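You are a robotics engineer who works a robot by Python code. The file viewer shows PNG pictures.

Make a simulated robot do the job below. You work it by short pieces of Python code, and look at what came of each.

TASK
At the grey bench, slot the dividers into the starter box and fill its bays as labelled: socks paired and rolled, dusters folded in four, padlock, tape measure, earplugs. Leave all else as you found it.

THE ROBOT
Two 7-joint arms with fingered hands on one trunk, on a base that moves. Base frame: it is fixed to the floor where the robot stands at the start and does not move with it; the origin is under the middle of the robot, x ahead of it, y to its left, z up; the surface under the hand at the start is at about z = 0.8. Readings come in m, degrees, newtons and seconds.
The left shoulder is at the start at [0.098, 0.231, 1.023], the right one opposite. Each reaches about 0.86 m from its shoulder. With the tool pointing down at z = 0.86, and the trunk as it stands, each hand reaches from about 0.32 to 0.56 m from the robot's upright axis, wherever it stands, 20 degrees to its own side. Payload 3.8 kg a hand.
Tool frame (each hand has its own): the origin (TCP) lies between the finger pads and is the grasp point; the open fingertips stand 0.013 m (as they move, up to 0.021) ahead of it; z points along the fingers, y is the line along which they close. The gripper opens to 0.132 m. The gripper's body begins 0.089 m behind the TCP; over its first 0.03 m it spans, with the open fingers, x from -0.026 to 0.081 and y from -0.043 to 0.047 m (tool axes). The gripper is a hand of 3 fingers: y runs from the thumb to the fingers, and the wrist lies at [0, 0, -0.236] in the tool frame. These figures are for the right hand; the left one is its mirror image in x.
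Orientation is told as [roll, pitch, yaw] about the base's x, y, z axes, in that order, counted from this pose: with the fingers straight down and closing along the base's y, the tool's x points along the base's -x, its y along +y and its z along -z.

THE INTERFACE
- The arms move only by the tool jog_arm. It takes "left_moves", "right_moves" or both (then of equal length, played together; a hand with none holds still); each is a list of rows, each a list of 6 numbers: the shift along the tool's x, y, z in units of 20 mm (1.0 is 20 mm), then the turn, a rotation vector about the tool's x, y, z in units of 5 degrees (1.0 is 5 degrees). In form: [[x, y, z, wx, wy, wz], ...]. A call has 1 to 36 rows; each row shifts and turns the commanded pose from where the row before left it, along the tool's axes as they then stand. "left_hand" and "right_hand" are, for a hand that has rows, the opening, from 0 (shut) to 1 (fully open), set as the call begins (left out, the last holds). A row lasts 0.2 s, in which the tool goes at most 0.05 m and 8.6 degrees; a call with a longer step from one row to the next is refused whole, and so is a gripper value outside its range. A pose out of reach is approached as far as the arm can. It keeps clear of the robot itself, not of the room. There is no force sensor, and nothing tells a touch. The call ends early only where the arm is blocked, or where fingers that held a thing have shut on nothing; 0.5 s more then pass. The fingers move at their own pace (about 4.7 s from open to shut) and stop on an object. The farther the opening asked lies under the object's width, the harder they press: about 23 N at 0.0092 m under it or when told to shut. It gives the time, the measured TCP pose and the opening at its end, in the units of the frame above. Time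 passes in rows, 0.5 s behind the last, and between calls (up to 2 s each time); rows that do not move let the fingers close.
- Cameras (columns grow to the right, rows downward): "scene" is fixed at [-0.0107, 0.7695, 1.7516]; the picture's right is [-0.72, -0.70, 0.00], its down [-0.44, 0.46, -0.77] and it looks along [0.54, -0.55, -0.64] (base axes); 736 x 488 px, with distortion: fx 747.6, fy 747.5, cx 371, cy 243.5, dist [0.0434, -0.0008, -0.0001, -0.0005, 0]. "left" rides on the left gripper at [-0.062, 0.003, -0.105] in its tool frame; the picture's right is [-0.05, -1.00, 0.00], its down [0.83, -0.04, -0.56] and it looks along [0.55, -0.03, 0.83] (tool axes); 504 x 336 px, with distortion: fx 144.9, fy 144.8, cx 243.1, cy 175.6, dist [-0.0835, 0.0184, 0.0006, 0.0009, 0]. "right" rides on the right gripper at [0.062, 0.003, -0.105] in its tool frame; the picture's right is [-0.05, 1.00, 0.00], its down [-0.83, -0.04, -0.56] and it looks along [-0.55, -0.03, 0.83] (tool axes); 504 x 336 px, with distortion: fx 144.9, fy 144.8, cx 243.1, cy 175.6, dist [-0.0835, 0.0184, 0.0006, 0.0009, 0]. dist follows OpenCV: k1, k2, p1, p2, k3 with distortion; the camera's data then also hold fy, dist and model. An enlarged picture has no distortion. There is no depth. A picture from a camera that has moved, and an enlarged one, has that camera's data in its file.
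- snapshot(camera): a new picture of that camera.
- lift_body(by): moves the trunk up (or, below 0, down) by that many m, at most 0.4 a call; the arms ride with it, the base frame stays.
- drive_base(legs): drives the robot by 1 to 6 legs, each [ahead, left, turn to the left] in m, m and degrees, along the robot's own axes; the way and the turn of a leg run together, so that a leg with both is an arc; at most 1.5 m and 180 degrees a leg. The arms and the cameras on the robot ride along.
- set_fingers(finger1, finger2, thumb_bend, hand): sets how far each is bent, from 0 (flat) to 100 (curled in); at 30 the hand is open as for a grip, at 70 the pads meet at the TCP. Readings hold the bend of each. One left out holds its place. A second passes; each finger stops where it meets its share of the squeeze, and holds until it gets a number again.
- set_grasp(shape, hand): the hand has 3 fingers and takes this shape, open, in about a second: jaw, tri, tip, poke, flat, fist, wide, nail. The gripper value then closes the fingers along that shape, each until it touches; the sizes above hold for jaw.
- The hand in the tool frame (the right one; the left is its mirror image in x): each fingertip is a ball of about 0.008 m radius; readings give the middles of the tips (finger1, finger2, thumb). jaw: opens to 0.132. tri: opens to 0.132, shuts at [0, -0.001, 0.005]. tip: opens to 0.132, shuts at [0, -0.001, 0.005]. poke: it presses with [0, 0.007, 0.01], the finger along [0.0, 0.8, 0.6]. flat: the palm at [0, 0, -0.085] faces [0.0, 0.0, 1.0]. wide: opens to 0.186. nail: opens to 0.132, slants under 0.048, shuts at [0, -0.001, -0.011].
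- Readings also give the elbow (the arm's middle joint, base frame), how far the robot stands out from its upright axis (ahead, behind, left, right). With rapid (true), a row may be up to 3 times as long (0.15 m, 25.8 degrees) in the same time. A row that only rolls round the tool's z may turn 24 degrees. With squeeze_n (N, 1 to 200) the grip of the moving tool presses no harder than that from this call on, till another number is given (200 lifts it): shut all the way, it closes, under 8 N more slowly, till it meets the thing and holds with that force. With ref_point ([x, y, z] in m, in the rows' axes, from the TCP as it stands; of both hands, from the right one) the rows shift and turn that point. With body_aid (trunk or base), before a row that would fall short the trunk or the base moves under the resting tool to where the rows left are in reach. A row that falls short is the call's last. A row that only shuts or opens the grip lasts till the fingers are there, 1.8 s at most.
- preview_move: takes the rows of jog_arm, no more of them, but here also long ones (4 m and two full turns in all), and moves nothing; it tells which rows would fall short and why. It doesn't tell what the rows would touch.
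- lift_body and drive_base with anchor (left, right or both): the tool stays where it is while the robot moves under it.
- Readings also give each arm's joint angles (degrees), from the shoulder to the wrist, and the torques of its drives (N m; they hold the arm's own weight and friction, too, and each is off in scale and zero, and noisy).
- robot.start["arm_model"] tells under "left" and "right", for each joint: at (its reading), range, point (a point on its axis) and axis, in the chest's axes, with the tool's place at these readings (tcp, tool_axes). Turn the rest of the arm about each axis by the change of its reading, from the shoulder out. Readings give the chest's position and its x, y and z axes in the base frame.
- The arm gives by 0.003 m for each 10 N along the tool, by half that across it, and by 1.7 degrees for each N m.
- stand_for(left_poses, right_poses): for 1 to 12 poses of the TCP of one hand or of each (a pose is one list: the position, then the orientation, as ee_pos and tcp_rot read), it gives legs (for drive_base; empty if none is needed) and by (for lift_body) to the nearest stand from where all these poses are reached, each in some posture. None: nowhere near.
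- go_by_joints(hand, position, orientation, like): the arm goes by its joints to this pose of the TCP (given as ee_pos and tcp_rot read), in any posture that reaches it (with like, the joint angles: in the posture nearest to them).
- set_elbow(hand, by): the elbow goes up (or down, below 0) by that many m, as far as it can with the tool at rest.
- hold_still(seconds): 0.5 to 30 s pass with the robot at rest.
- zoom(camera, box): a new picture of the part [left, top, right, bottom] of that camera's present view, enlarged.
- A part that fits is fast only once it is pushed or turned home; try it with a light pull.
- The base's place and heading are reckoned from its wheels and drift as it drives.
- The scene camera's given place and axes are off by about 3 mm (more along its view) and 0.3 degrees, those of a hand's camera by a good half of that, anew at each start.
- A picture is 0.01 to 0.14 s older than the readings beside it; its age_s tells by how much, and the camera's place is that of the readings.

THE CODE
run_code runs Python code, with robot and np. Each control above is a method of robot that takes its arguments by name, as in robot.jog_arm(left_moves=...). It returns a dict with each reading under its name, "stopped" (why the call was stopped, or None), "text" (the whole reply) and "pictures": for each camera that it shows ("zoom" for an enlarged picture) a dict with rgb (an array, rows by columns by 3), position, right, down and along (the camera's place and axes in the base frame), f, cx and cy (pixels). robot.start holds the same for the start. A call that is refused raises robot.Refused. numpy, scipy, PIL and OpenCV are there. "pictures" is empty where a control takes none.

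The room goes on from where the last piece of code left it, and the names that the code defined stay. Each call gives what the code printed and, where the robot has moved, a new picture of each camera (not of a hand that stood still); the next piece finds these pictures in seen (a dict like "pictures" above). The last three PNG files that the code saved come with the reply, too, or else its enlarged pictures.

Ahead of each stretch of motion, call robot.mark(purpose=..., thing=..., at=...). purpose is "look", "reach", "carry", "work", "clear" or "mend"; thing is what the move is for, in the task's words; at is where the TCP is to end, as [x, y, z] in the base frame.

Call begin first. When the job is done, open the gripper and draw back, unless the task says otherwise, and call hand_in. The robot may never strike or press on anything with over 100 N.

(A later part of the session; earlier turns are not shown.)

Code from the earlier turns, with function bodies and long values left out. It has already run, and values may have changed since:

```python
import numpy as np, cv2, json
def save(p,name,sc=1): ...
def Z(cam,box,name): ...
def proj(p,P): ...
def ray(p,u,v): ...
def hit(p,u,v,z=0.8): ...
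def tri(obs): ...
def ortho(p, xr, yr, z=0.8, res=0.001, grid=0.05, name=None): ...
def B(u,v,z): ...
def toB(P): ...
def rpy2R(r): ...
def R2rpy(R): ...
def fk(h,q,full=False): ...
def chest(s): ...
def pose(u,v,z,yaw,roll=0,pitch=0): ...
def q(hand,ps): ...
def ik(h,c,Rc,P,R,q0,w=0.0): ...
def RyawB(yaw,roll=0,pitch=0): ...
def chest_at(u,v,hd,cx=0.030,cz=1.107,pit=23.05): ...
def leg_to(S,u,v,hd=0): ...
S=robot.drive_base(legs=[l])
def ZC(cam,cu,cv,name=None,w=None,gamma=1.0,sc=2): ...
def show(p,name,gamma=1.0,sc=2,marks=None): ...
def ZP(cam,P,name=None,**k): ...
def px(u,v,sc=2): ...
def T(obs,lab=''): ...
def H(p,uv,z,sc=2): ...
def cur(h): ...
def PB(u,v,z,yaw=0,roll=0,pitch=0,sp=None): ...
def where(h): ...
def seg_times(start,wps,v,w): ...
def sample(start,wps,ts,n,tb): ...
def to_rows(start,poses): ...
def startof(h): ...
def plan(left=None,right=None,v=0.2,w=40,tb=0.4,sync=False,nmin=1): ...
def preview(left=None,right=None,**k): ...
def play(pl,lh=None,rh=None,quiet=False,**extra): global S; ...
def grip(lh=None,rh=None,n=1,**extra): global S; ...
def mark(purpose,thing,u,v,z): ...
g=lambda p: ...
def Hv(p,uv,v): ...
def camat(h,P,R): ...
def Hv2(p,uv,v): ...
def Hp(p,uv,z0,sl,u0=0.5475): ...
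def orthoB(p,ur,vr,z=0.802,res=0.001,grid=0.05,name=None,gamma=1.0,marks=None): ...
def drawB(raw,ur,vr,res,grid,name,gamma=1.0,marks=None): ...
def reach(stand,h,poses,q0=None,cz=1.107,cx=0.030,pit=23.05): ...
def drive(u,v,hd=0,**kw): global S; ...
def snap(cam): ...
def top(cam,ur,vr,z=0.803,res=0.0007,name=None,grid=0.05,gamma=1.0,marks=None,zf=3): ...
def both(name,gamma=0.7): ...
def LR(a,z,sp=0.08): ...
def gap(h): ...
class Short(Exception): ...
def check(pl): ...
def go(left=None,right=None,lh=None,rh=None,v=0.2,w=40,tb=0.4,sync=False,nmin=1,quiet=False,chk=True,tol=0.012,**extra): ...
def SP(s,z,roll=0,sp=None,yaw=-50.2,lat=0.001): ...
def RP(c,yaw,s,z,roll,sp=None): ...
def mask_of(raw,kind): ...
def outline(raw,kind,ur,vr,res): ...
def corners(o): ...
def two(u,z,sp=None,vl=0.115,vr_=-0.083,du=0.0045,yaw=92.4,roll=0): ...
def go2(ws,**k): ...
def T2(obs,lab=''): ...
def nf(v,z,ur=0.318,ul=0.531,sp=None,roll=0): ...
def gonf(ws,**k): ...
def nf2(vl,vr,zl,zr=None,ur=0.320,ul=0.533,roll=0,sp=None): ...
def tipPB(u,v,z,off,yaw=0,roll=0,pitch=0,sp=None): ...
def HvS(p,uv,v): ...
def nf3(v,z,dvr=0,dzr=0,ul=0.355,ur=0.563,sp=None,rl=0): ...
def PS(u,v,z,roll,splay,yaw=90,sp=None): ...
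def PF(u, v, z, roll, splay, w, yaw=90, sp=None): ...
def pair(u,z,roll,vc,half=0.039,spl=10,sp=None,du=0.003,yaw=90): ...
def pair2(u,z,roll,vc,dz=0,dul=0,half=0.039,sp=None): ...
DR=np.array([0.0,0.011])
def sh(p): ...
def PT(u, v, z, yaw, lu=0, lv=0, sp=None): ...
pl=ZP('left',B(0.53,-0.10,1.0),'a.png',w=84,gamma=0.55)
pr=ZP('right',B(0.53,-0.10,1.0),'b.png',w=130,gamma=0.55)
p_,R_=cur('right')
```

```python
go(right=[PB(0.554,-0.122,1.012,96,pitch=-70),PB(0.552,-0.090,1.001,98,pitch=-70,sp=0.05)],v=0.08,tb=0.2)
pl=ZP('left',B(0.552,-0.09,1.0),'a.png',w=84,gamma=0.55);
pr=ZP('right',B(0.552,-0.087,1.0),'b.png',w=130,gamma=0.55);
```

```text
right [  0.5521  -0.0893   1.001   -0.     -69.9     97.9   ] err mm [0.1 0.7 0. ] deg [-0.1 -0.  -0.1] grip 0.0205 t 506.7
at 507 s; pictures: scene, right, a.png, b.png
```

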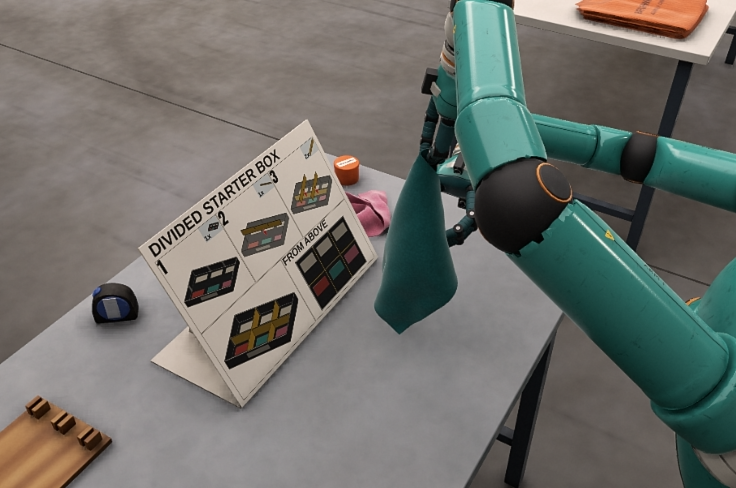

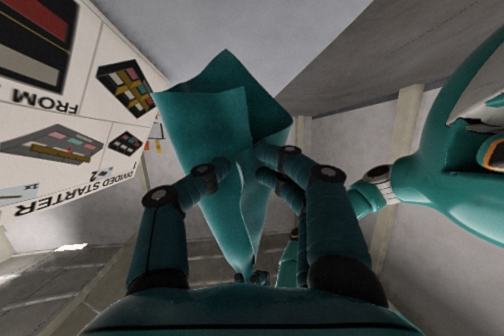

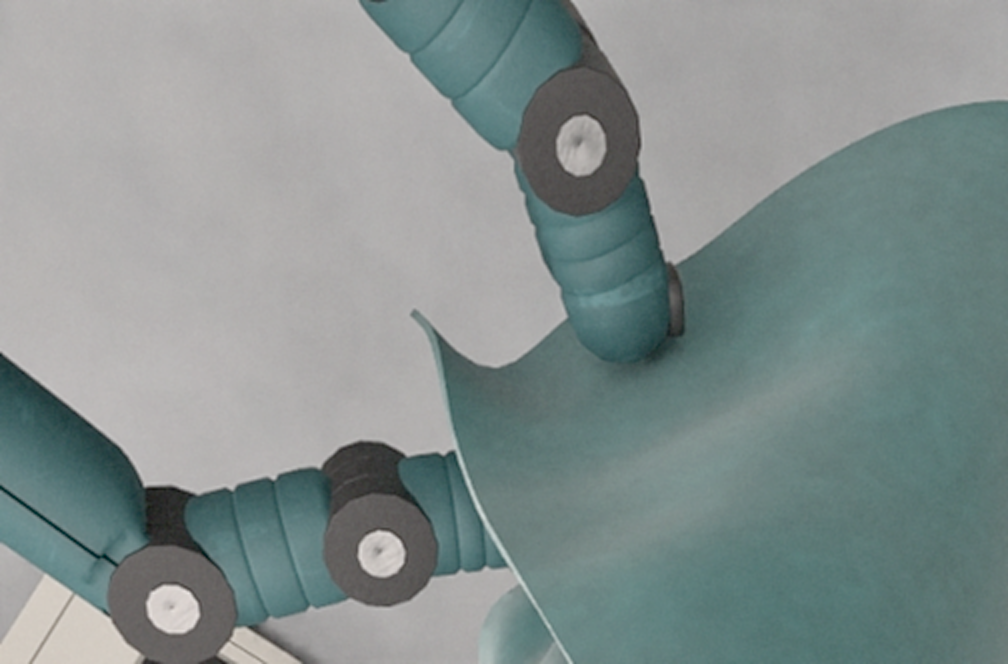

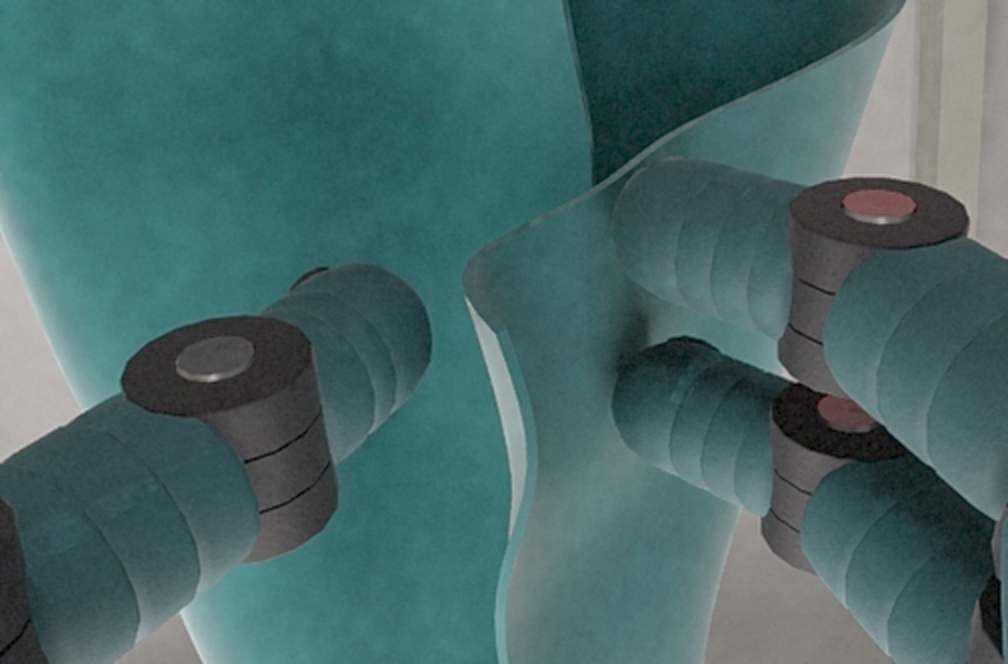

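```python
grip(rh=0)
print(gap('right'),gap('left'))
pr=ZP('right',B(0.552,-0.087,1.0),'b.png',w=130,gamma=0.55);
assert min(gap('right'))>0.003
mark('work','teal duster',0.345,-0.06,1.085)
Lw=[PT(0.56,-0.02,1.14,285,lu=10),PT(0.562,-0.06,1.085,360,lu=8)]
Rw=[PB(0.455,-0.145,1.06,62,pitch=-28),PB(0.348,-0.06,1.085,0)]
go(left=Lw,right=Rw,sync=True,v=0.13,w=40)
print(gap('left'),gap('right'))
ps=ZP('scene',B(0.46,-0.07,0.95),'c.png',w=330,gamma=0.7);
both('a.png')
```

```text
right [  0.5522  -0.0893   1.0011  -0.     -69.9     97.9   ] grip 0.0 [72.0, 72.0, 70.0] None
[0.0078 0.0083] [0.005  0.0065]
left [ 0.5616 -0.0595  1.0857 -0.     -7.8    -0.2   ] err mm [-0.4  0.5  0.7] deg [ 0.   0.2 -0.2] grip 0.0 t 513.5
right [ 0.3476 -0.0601  1.0857  0.      0.      0.1   ] err mm [-0.4 -0.1  0.7] deg [0.  0.  0.1] grip 0.0 t 513.5
[0.0045 0.0059] [0.0055 0.004 ]
at 514 s; pictures: scene, right, left, b.png, c.png, a.png
```

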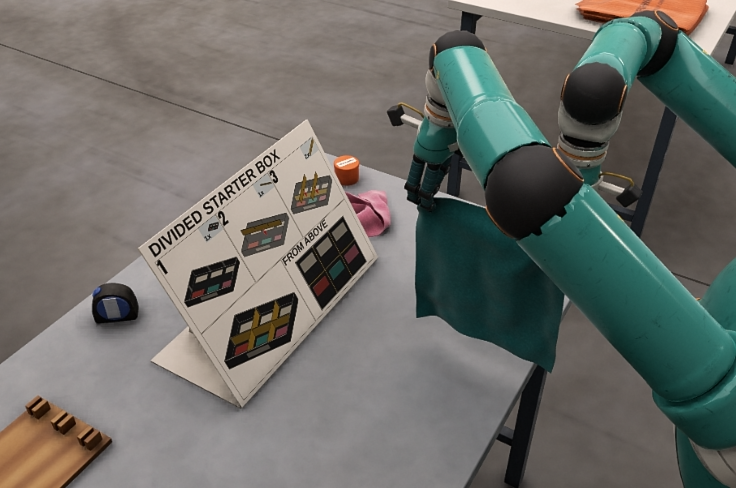

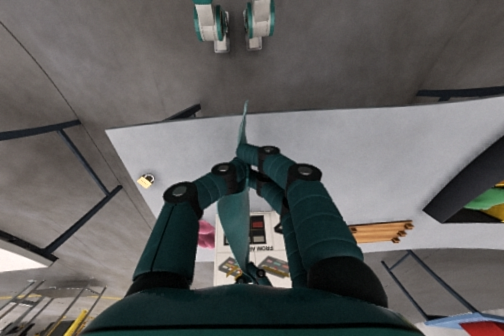

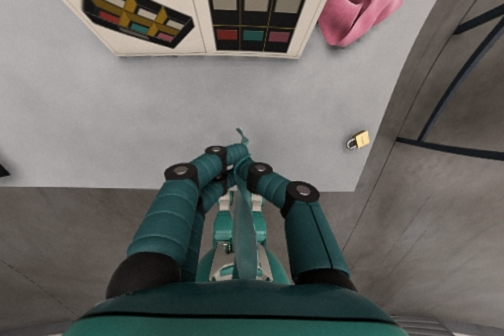

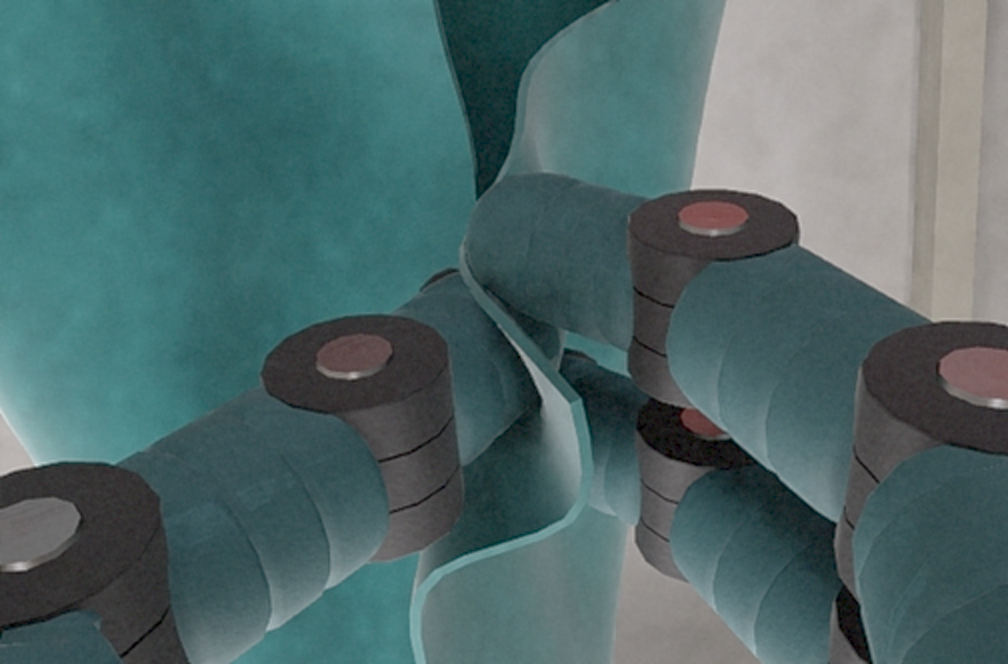

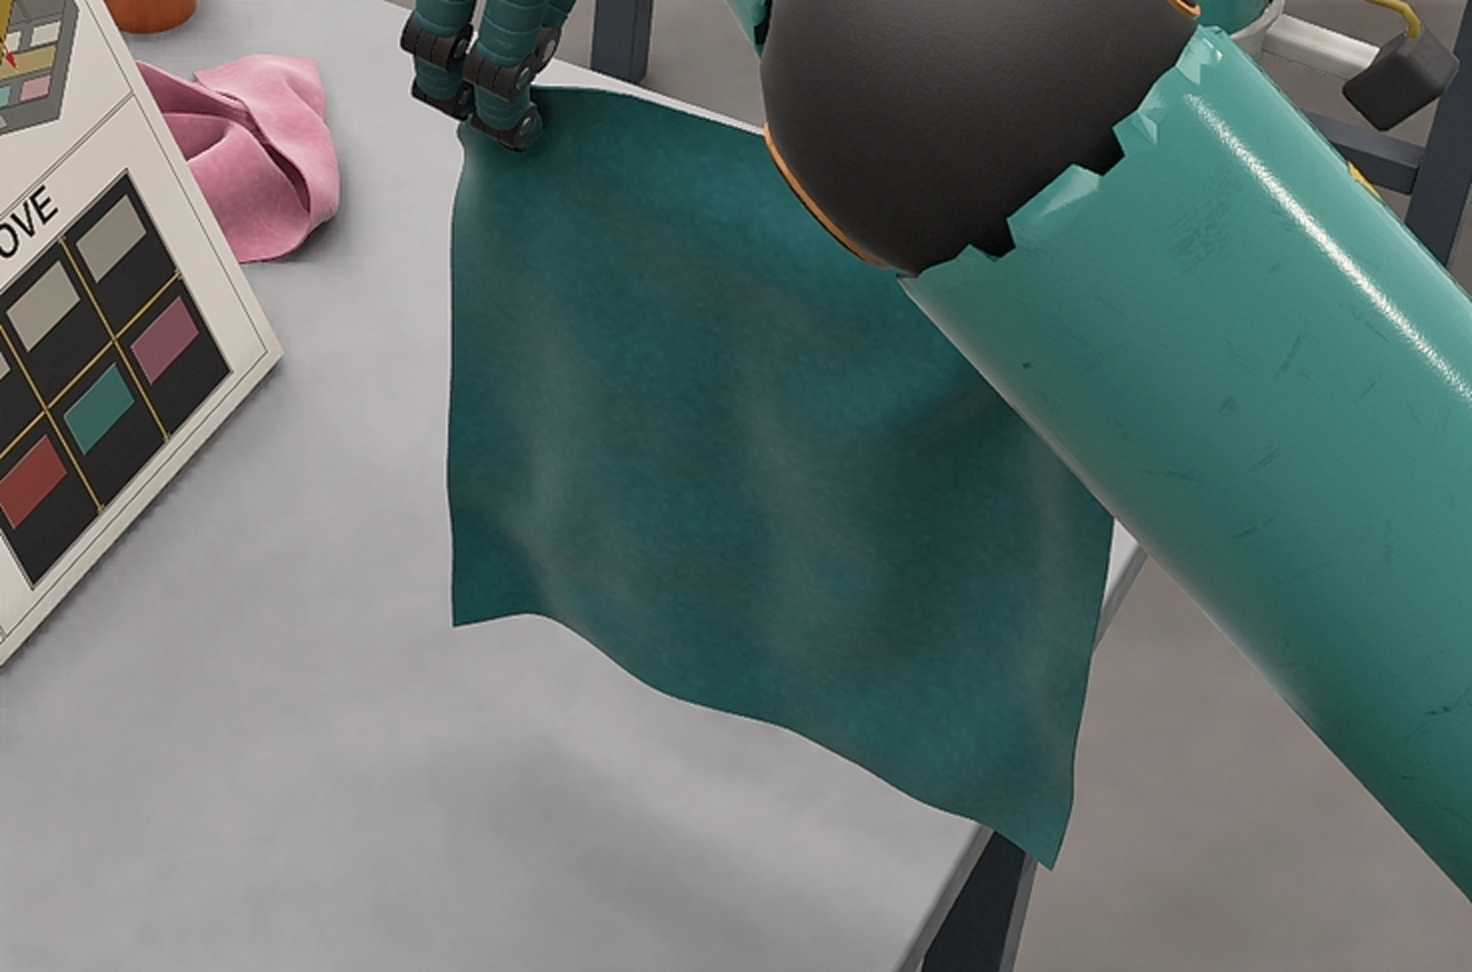

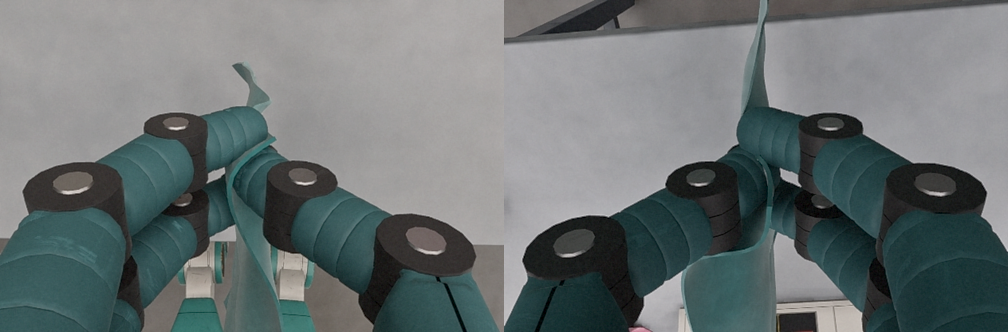

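```python
print(where('left'),where('right'))
```

```text
[ 0.5616 -0.0595  1.0857 -0.     -7.8    -0.2   ] [ 0.3476 -0.0601  1.0857  0.      0.      0.1   ]
at 514 s; pictures: none, as the robot has not moved
```

```python
p=snap('scene'); show(p,'a.png')
z=ZP('scene',B(0.45,-0.06,0.95),'b.png',w=200)
both('c.png')
print(S['left_joint angles'],S['right_joint angles'],gap('left'),gap('right'))
```

```text
[150.3, 38.7, -109.3, 71.0, 127.7, -80.9, 143.3] [134.4, 42.8, -66.3, 106.7, 118.9, -98.0, 8.2] [0.0045 0.0059] [0.0055 0.004 ]
at 514 s; pictures: a.png, b.png, c.png
```

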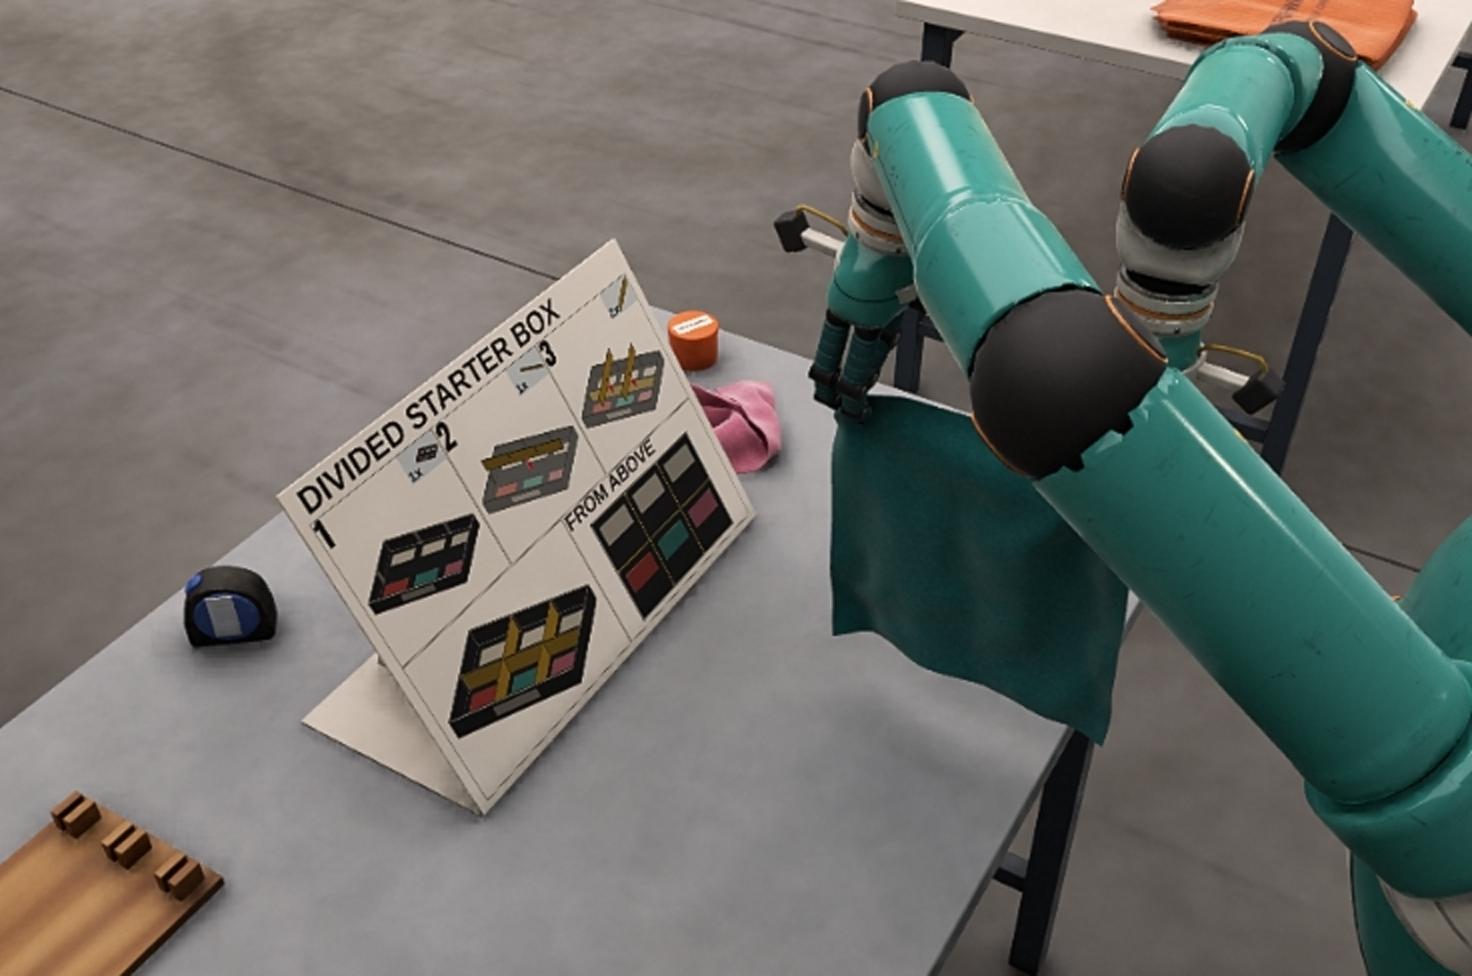

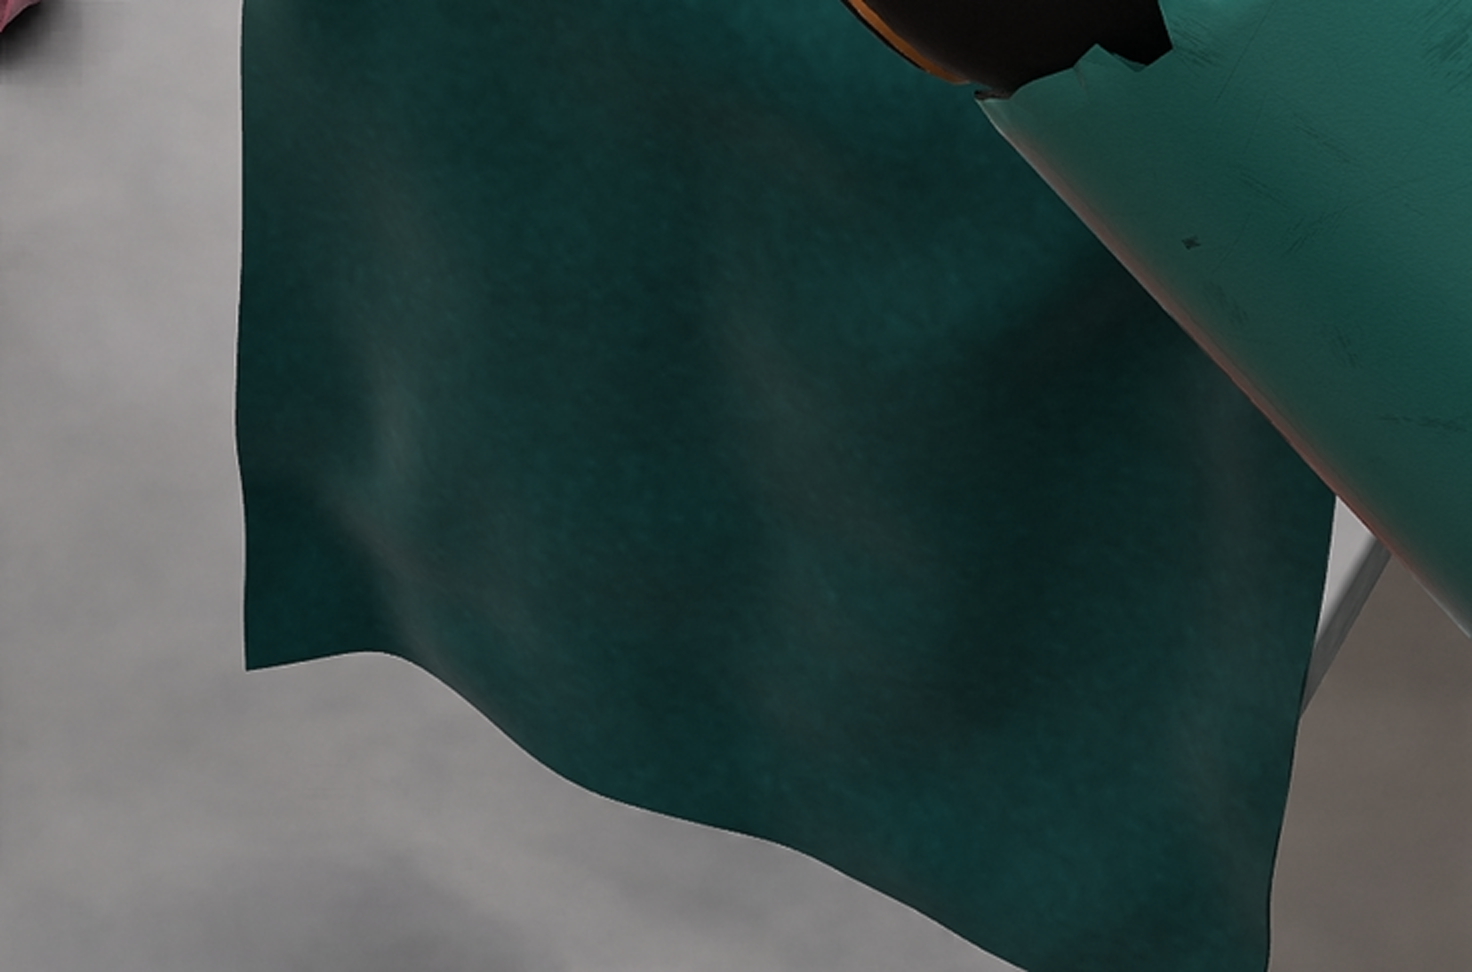

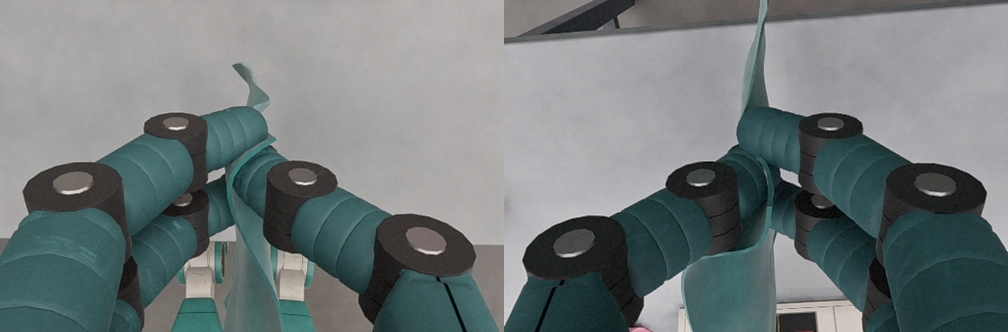

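```python
p=sh(snap('scene'))
for v in (-0.05,-0.06,-0.07):
    print(v,HvS(p,(832,634),v),HvS(p,(1101,744),v))
L=snap('left'); Rr=snap('right')
show(L,'a.png',0.7); show(Rr,'b.png',0.7)
print(DR)
```

```text
-0.05 [ 0.5652 -0.05    0.8386] [ 0.3243 -0.05    0.843 ]
-0.06 [ 0.5702 -0.06    0.8274] [ 0.3264 -0.06    0.8318]
-0.07 [ 0.5752 -0.07    0.8162] [ 0.3284 -0.07    0.8207]
[0.    0.011]
at 514 s; pictures: a.png, b.png
```

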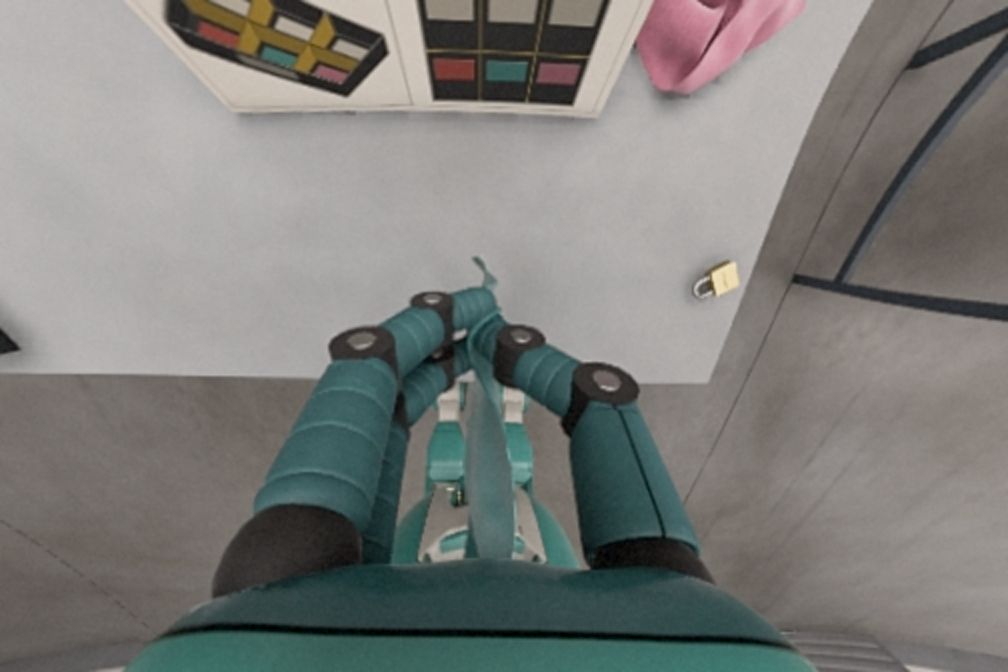

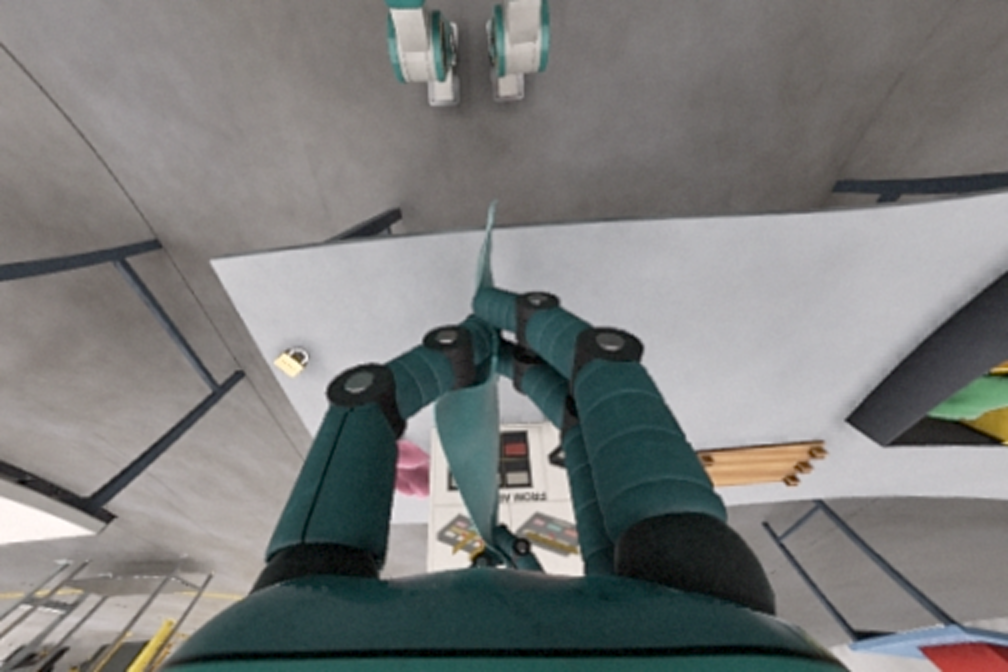

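```python
T2([(p,832,634),(L,472,258)],'far')
T2([(p,1101,744),(Rr,495,201)],'near')
print(H(L,(100,374),0.8),H(L,(650,382),0.8),H(Rr,(400,236),0.8),H(Rr,(600,224),0.8),H(p,(1050,760),0.8),H(p,(950,940),0.8))
```

```text
far [ 0.5605 -0.0427  0.8475] [array([ 0.6, -0. ]), array([-0.2, -0.4])]
near [ 0.3218 -0.0479  0.8453] [array([1.3, 0.6]), array([0.1, 1. ])]
[0.3429 0.6056 0.8   ] [ 0.3715 -0.341   0.8   ] [ 0.3587 -0.1716  0.8   ] [0.356  0.0861 0.8   ] [ 0.3614 -0.0507  0.8   ] [0.359 0.145 0.8  ]
at 514 s; pictures: none, as the robot has not moved
```

```python
mark('work','teal duster',0.46,0.108,0.875)
v0=-0.06
def lay(v,z,lv=0,un=0.352,uf=0.570): return PT(uf,v,z,360,lu=8,lv=lv),PT(un,v,z,0,lv=lv)
gonf([lay(v0-0.003,1.058),lay(v0+0.017,1.031),lay(v0+0.15,0.898),lay(v0+0.168,0.875)],v=0.12)
print(where('left'),where('right'))
z=ZP('scene',B(0.45,0.02,0.82),'a.png',w=200)
both('b.png')
```

```text
left [ 0.57    0.1089  0.8754 -0.     -7.9     0.1   ] err mm [-0.   0.9  0.4] deg [-0.   0.1  0.1] grip 0.0 t 517.2
right [0.3509 0.1088 0.8751 0.2    0.3    0.2   ] err mm [-1.1  0.8  0.1] deg [0.2 0.3 0.2] grip 0.0 t 517.2
[ 0.57    0.1089  0.8754 -0.     -7.9     0.1   ] [0.3509 0.1088 0.8751 0.2    0.3    0.2   ]
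at 517 s; pictures: scene, right, left, a.png, b.png
```

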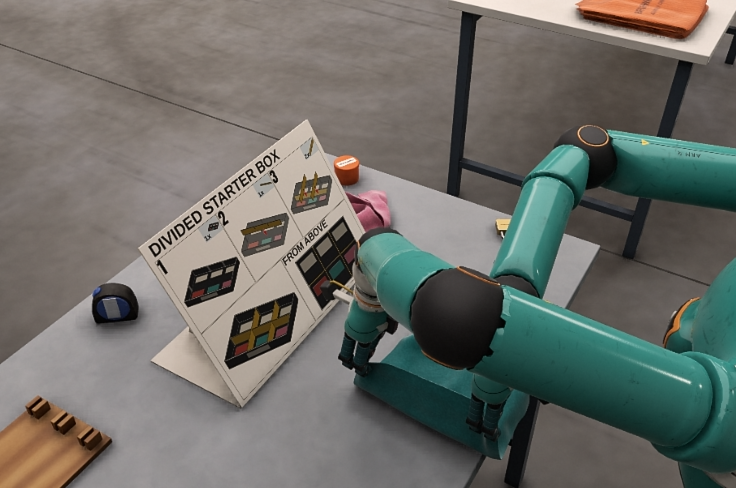

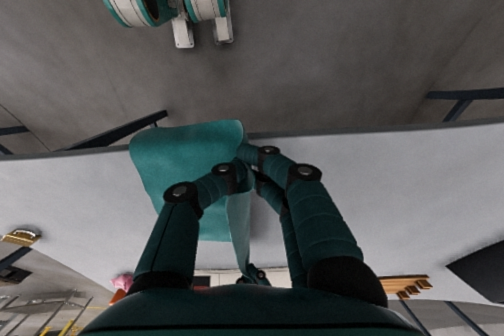

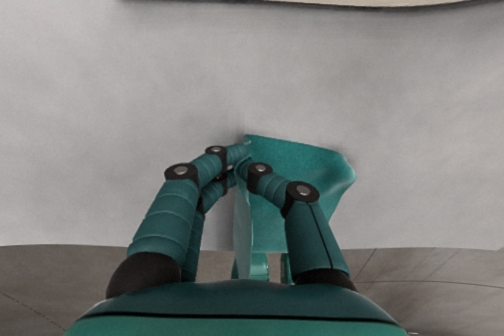

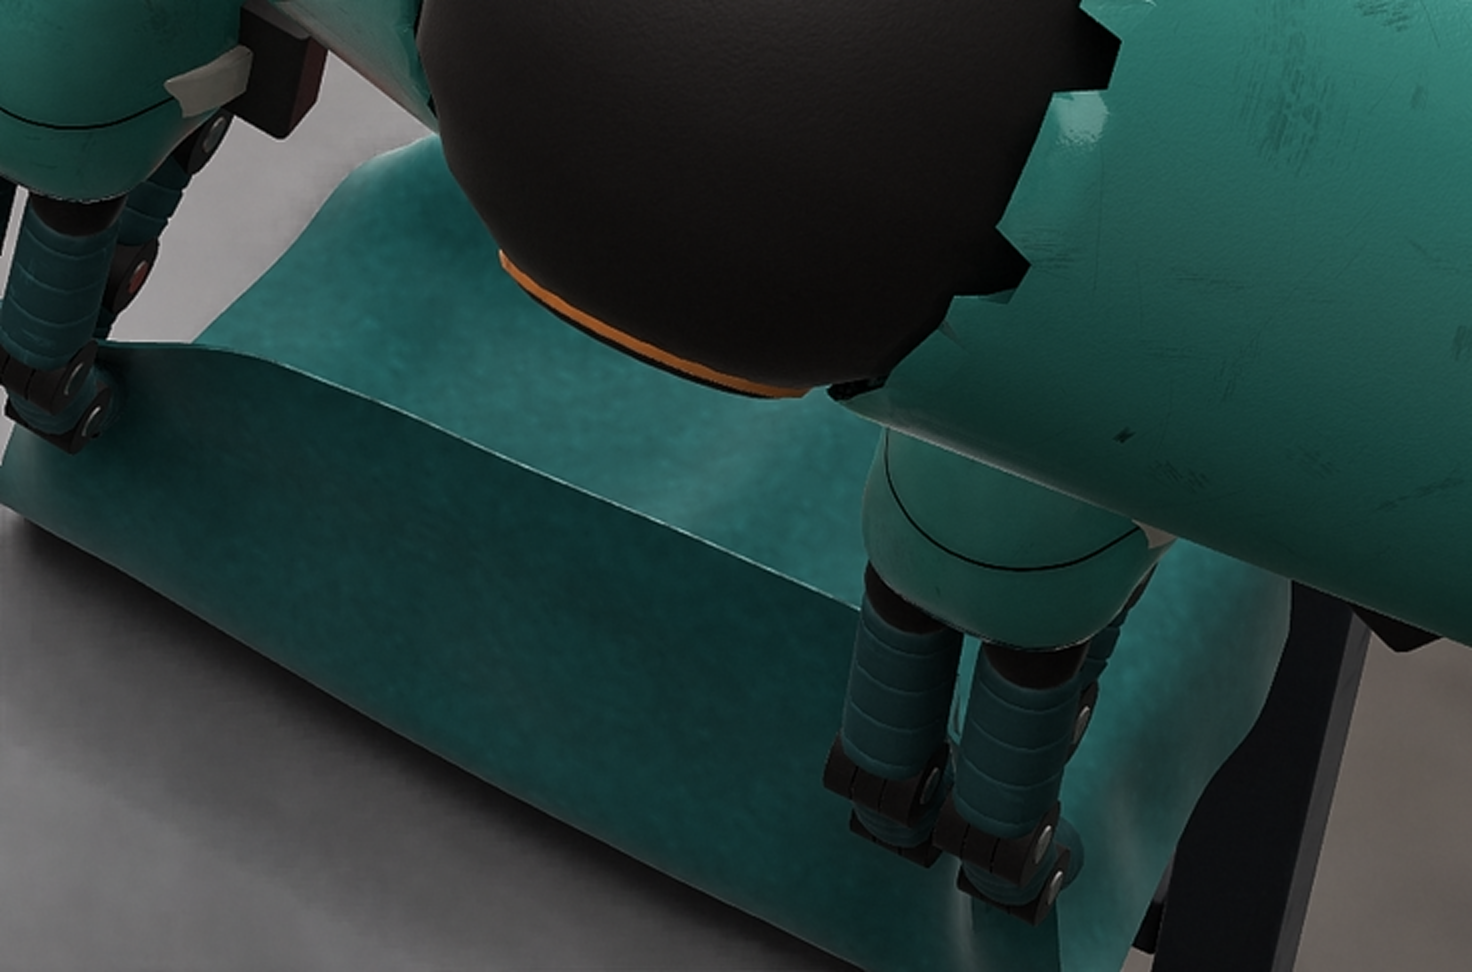

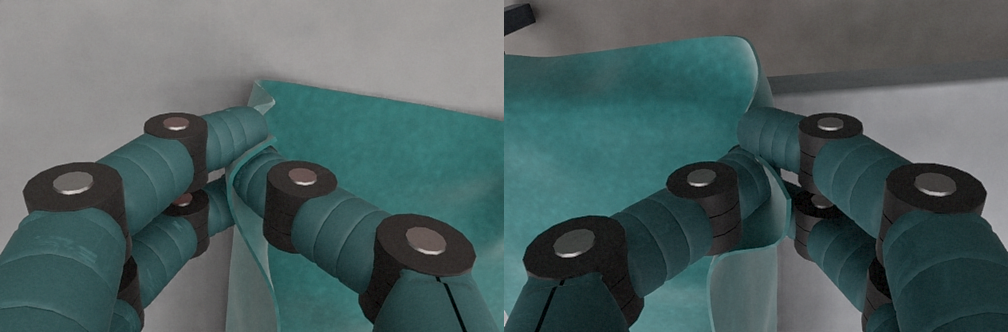

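```python
a=top('left',(0.28,0.64),(-0.14,0.16),z=0.803,res=0.0004,name='a.png',gamma=0.7)
b=top('right',(0.28,0.64),(-0.14,0.16),z=0.803,res=0.0004,name='b.png',gamma=0.7)
z=ZP('left',B(0.55,-0.03,0.803),'c.png',w=84,gamma=0.7)
```

```text
at 517 s; pictures: a.png, b.png, c.png
```

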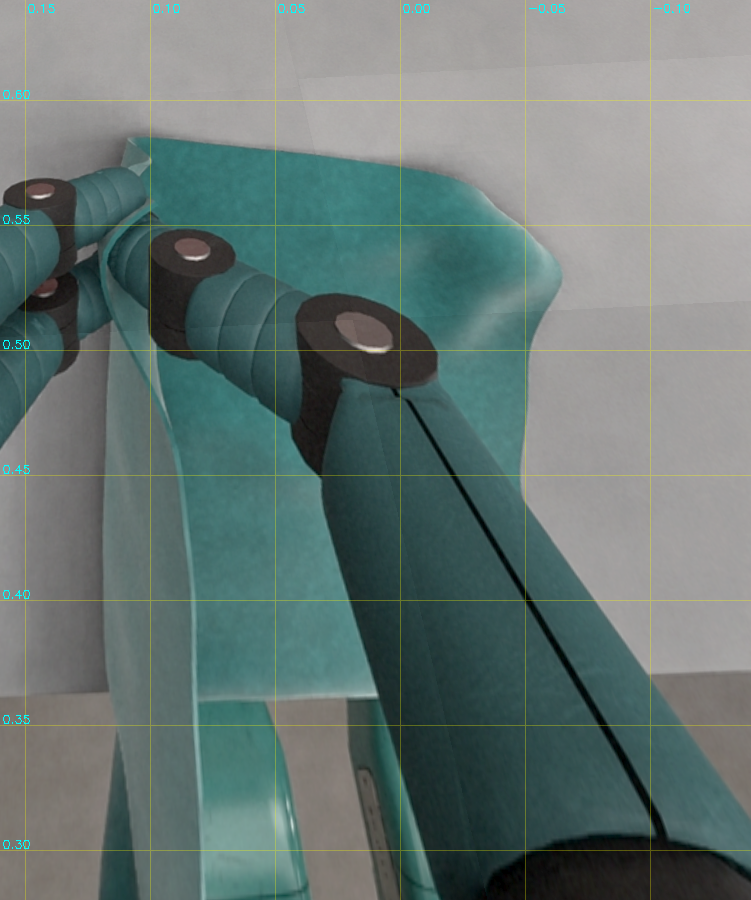

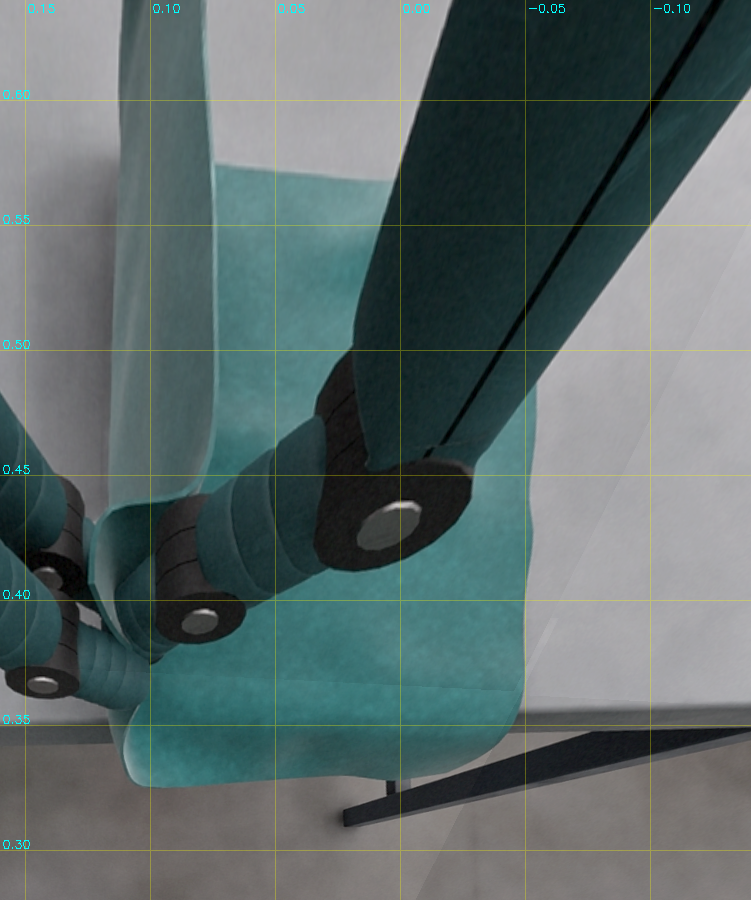

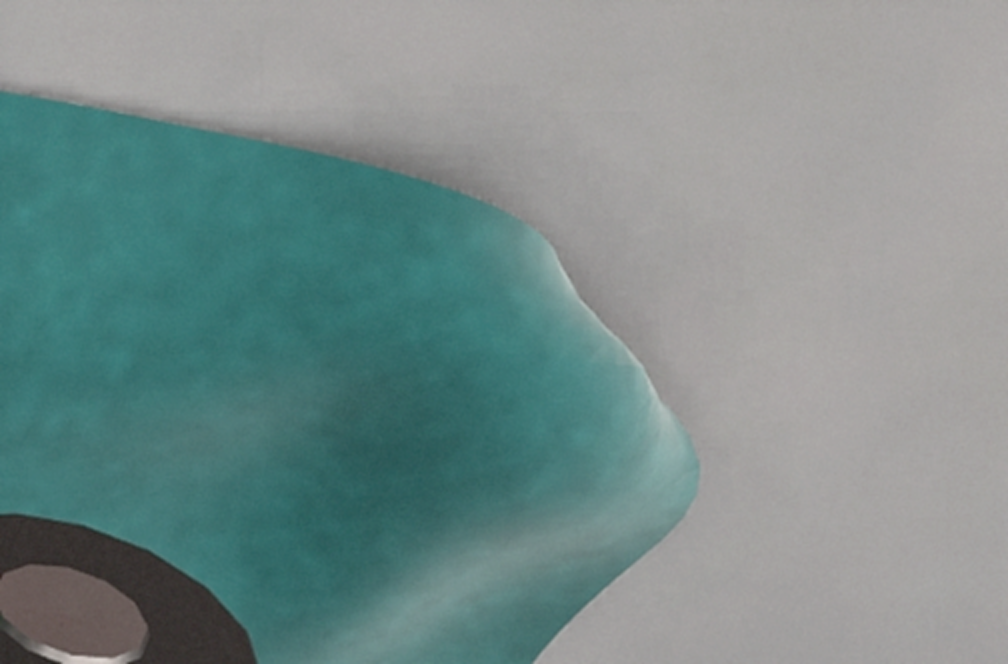

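```python
ws=[lay(0.17,0.868),lay(0.24,0.862)]
preview(left=[w[0] for w in ws],right=[w[1] for w in ws],sync=True)
```

```text
6 every row is in reach
left fingertips at the last pose, as now bent (base frame): [[0.514, 0.367, 0.859], [0.491, 0.363, 0.854], [0.503, 0.36, 0.86]]
right fingertips at the last pose, as now bent (base frame): [[0.277, 0.312, 0.856], [0.301, 0.316, 0.856], [0.29, 0.31, 0.859]]
at 517 s; pictures: scene
```

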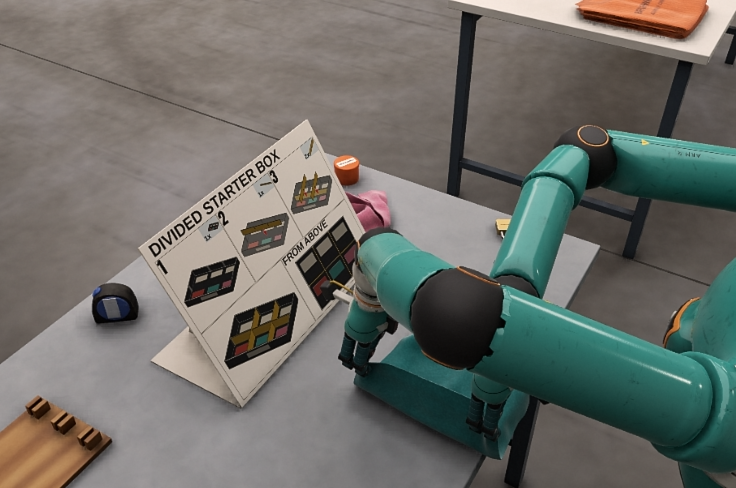

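```python
mark('work','teal duster',0.46,0.225,0.868)
gonf([lay(0.16,0.872,un=0.354,uf=0.572),lay(0.225,0.868,un=0.354,uf=0.572)],v=0.12)
a=top('left',(0.28,0.64),(-0.10,0.26),z=0.803,res=0.0004,name='a.png',gamma=0.7)
b=top('right',(0.28,0.64),(-0.10,0.26),z=0.803,res=0.0004,name='b.png',gamma=0.7)
```

```text
left [ 0.5718  0.2257  0.8683 -0.1    -7.8     0.1   ] err mm [-0.2  0.7  0.3] deg [-0.1  0.2  0.1] grip 0.0 t 519.3
right [ 0.3531  0.2251  0.8685 -0.3     0.1     0.2   ] err mm [-0.9  0.1  0.5] deg [-0.3  0.1  0.2] grip 0.0 t 519.3
at 520 s; pictures: scene, right, left, a.png, b.png
```

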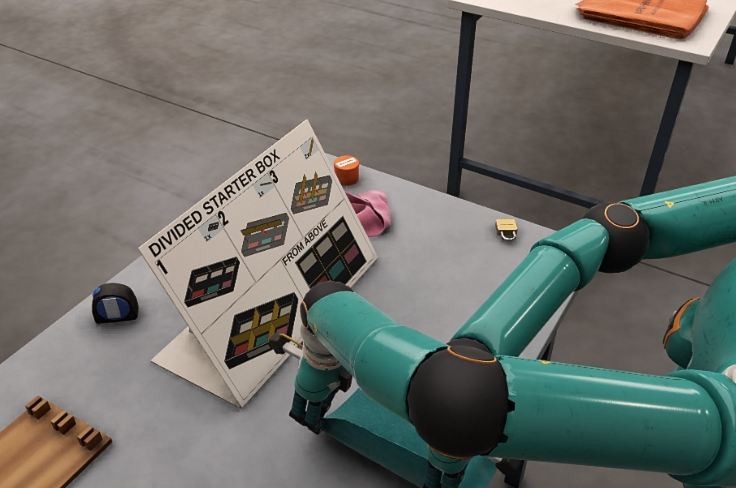

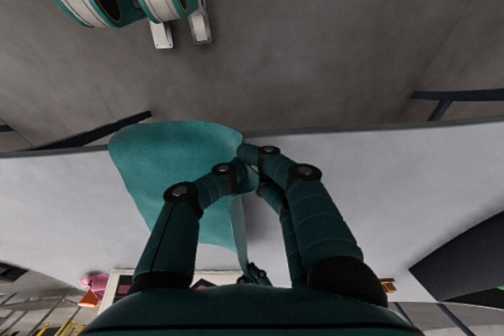

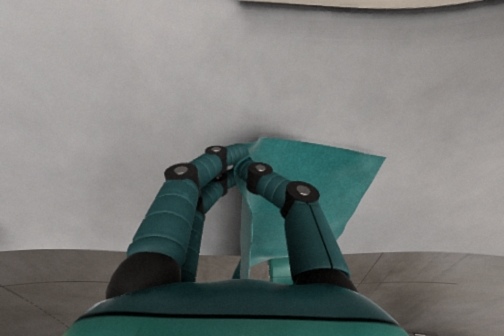

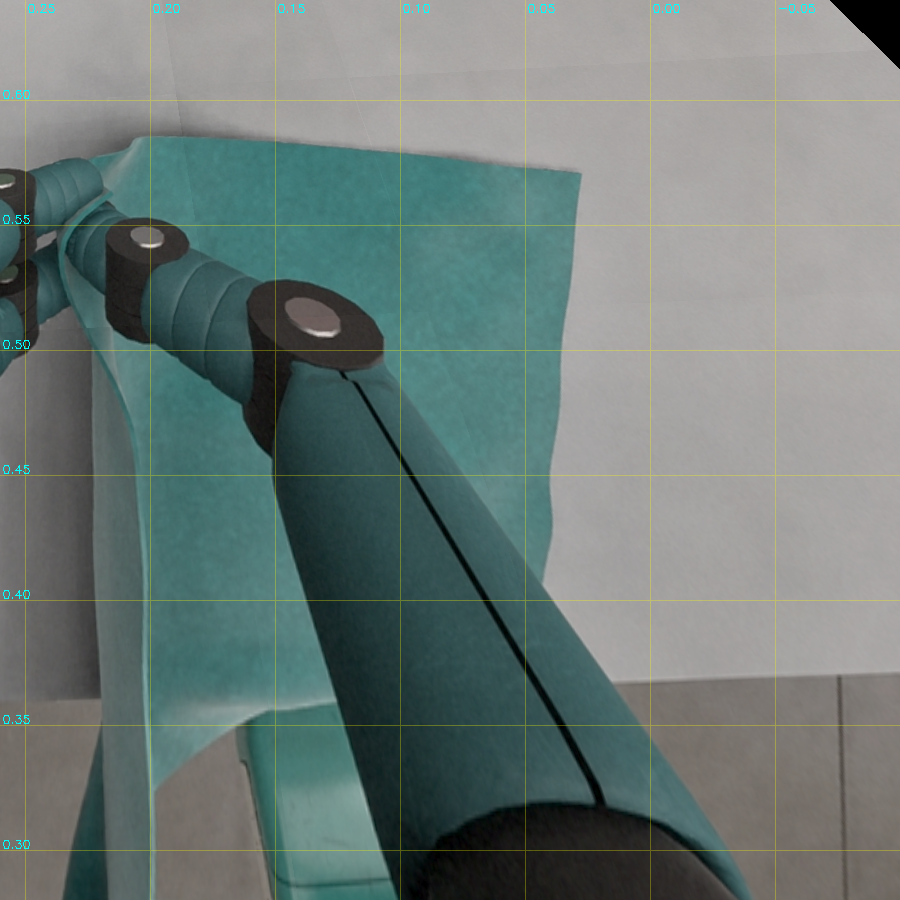

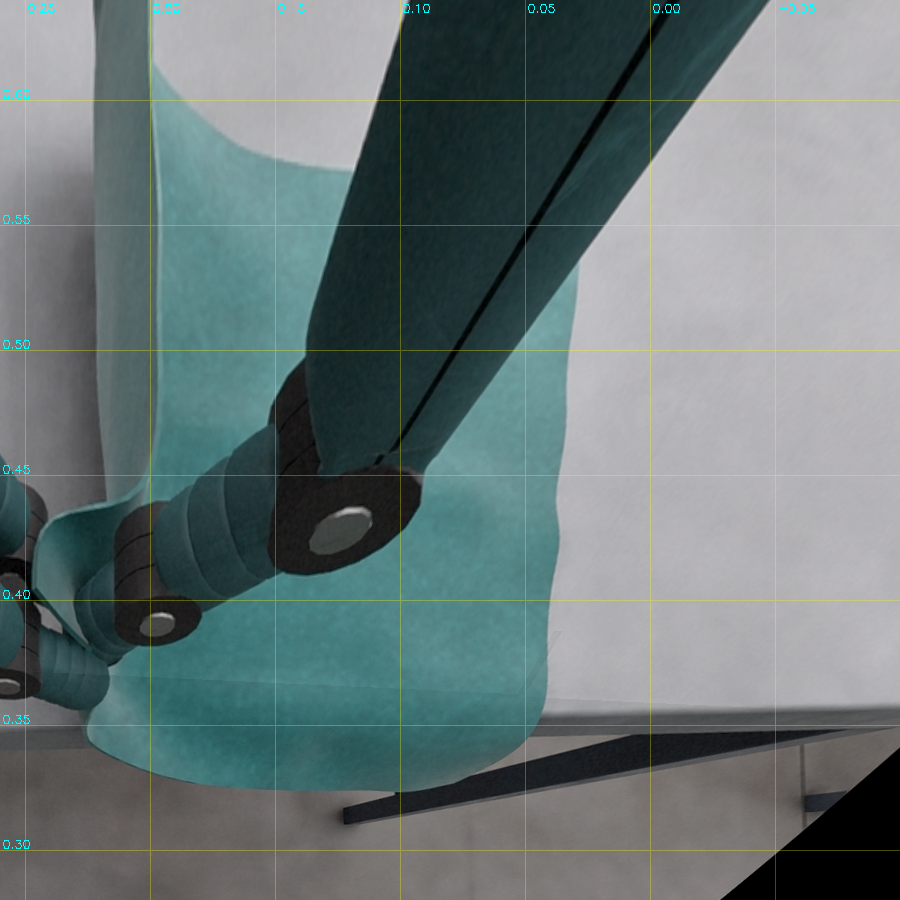

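```python
zr=ZP('right',B(0.34,0.08,0.79),'a.png',w=120,gamma=0.7)
zs=ZP('scene',B(0.34,0.10,0.79),'b.png',w=140,gamma=0.6)
```

```text
at 520 s; pictures: a.png, b.png
```

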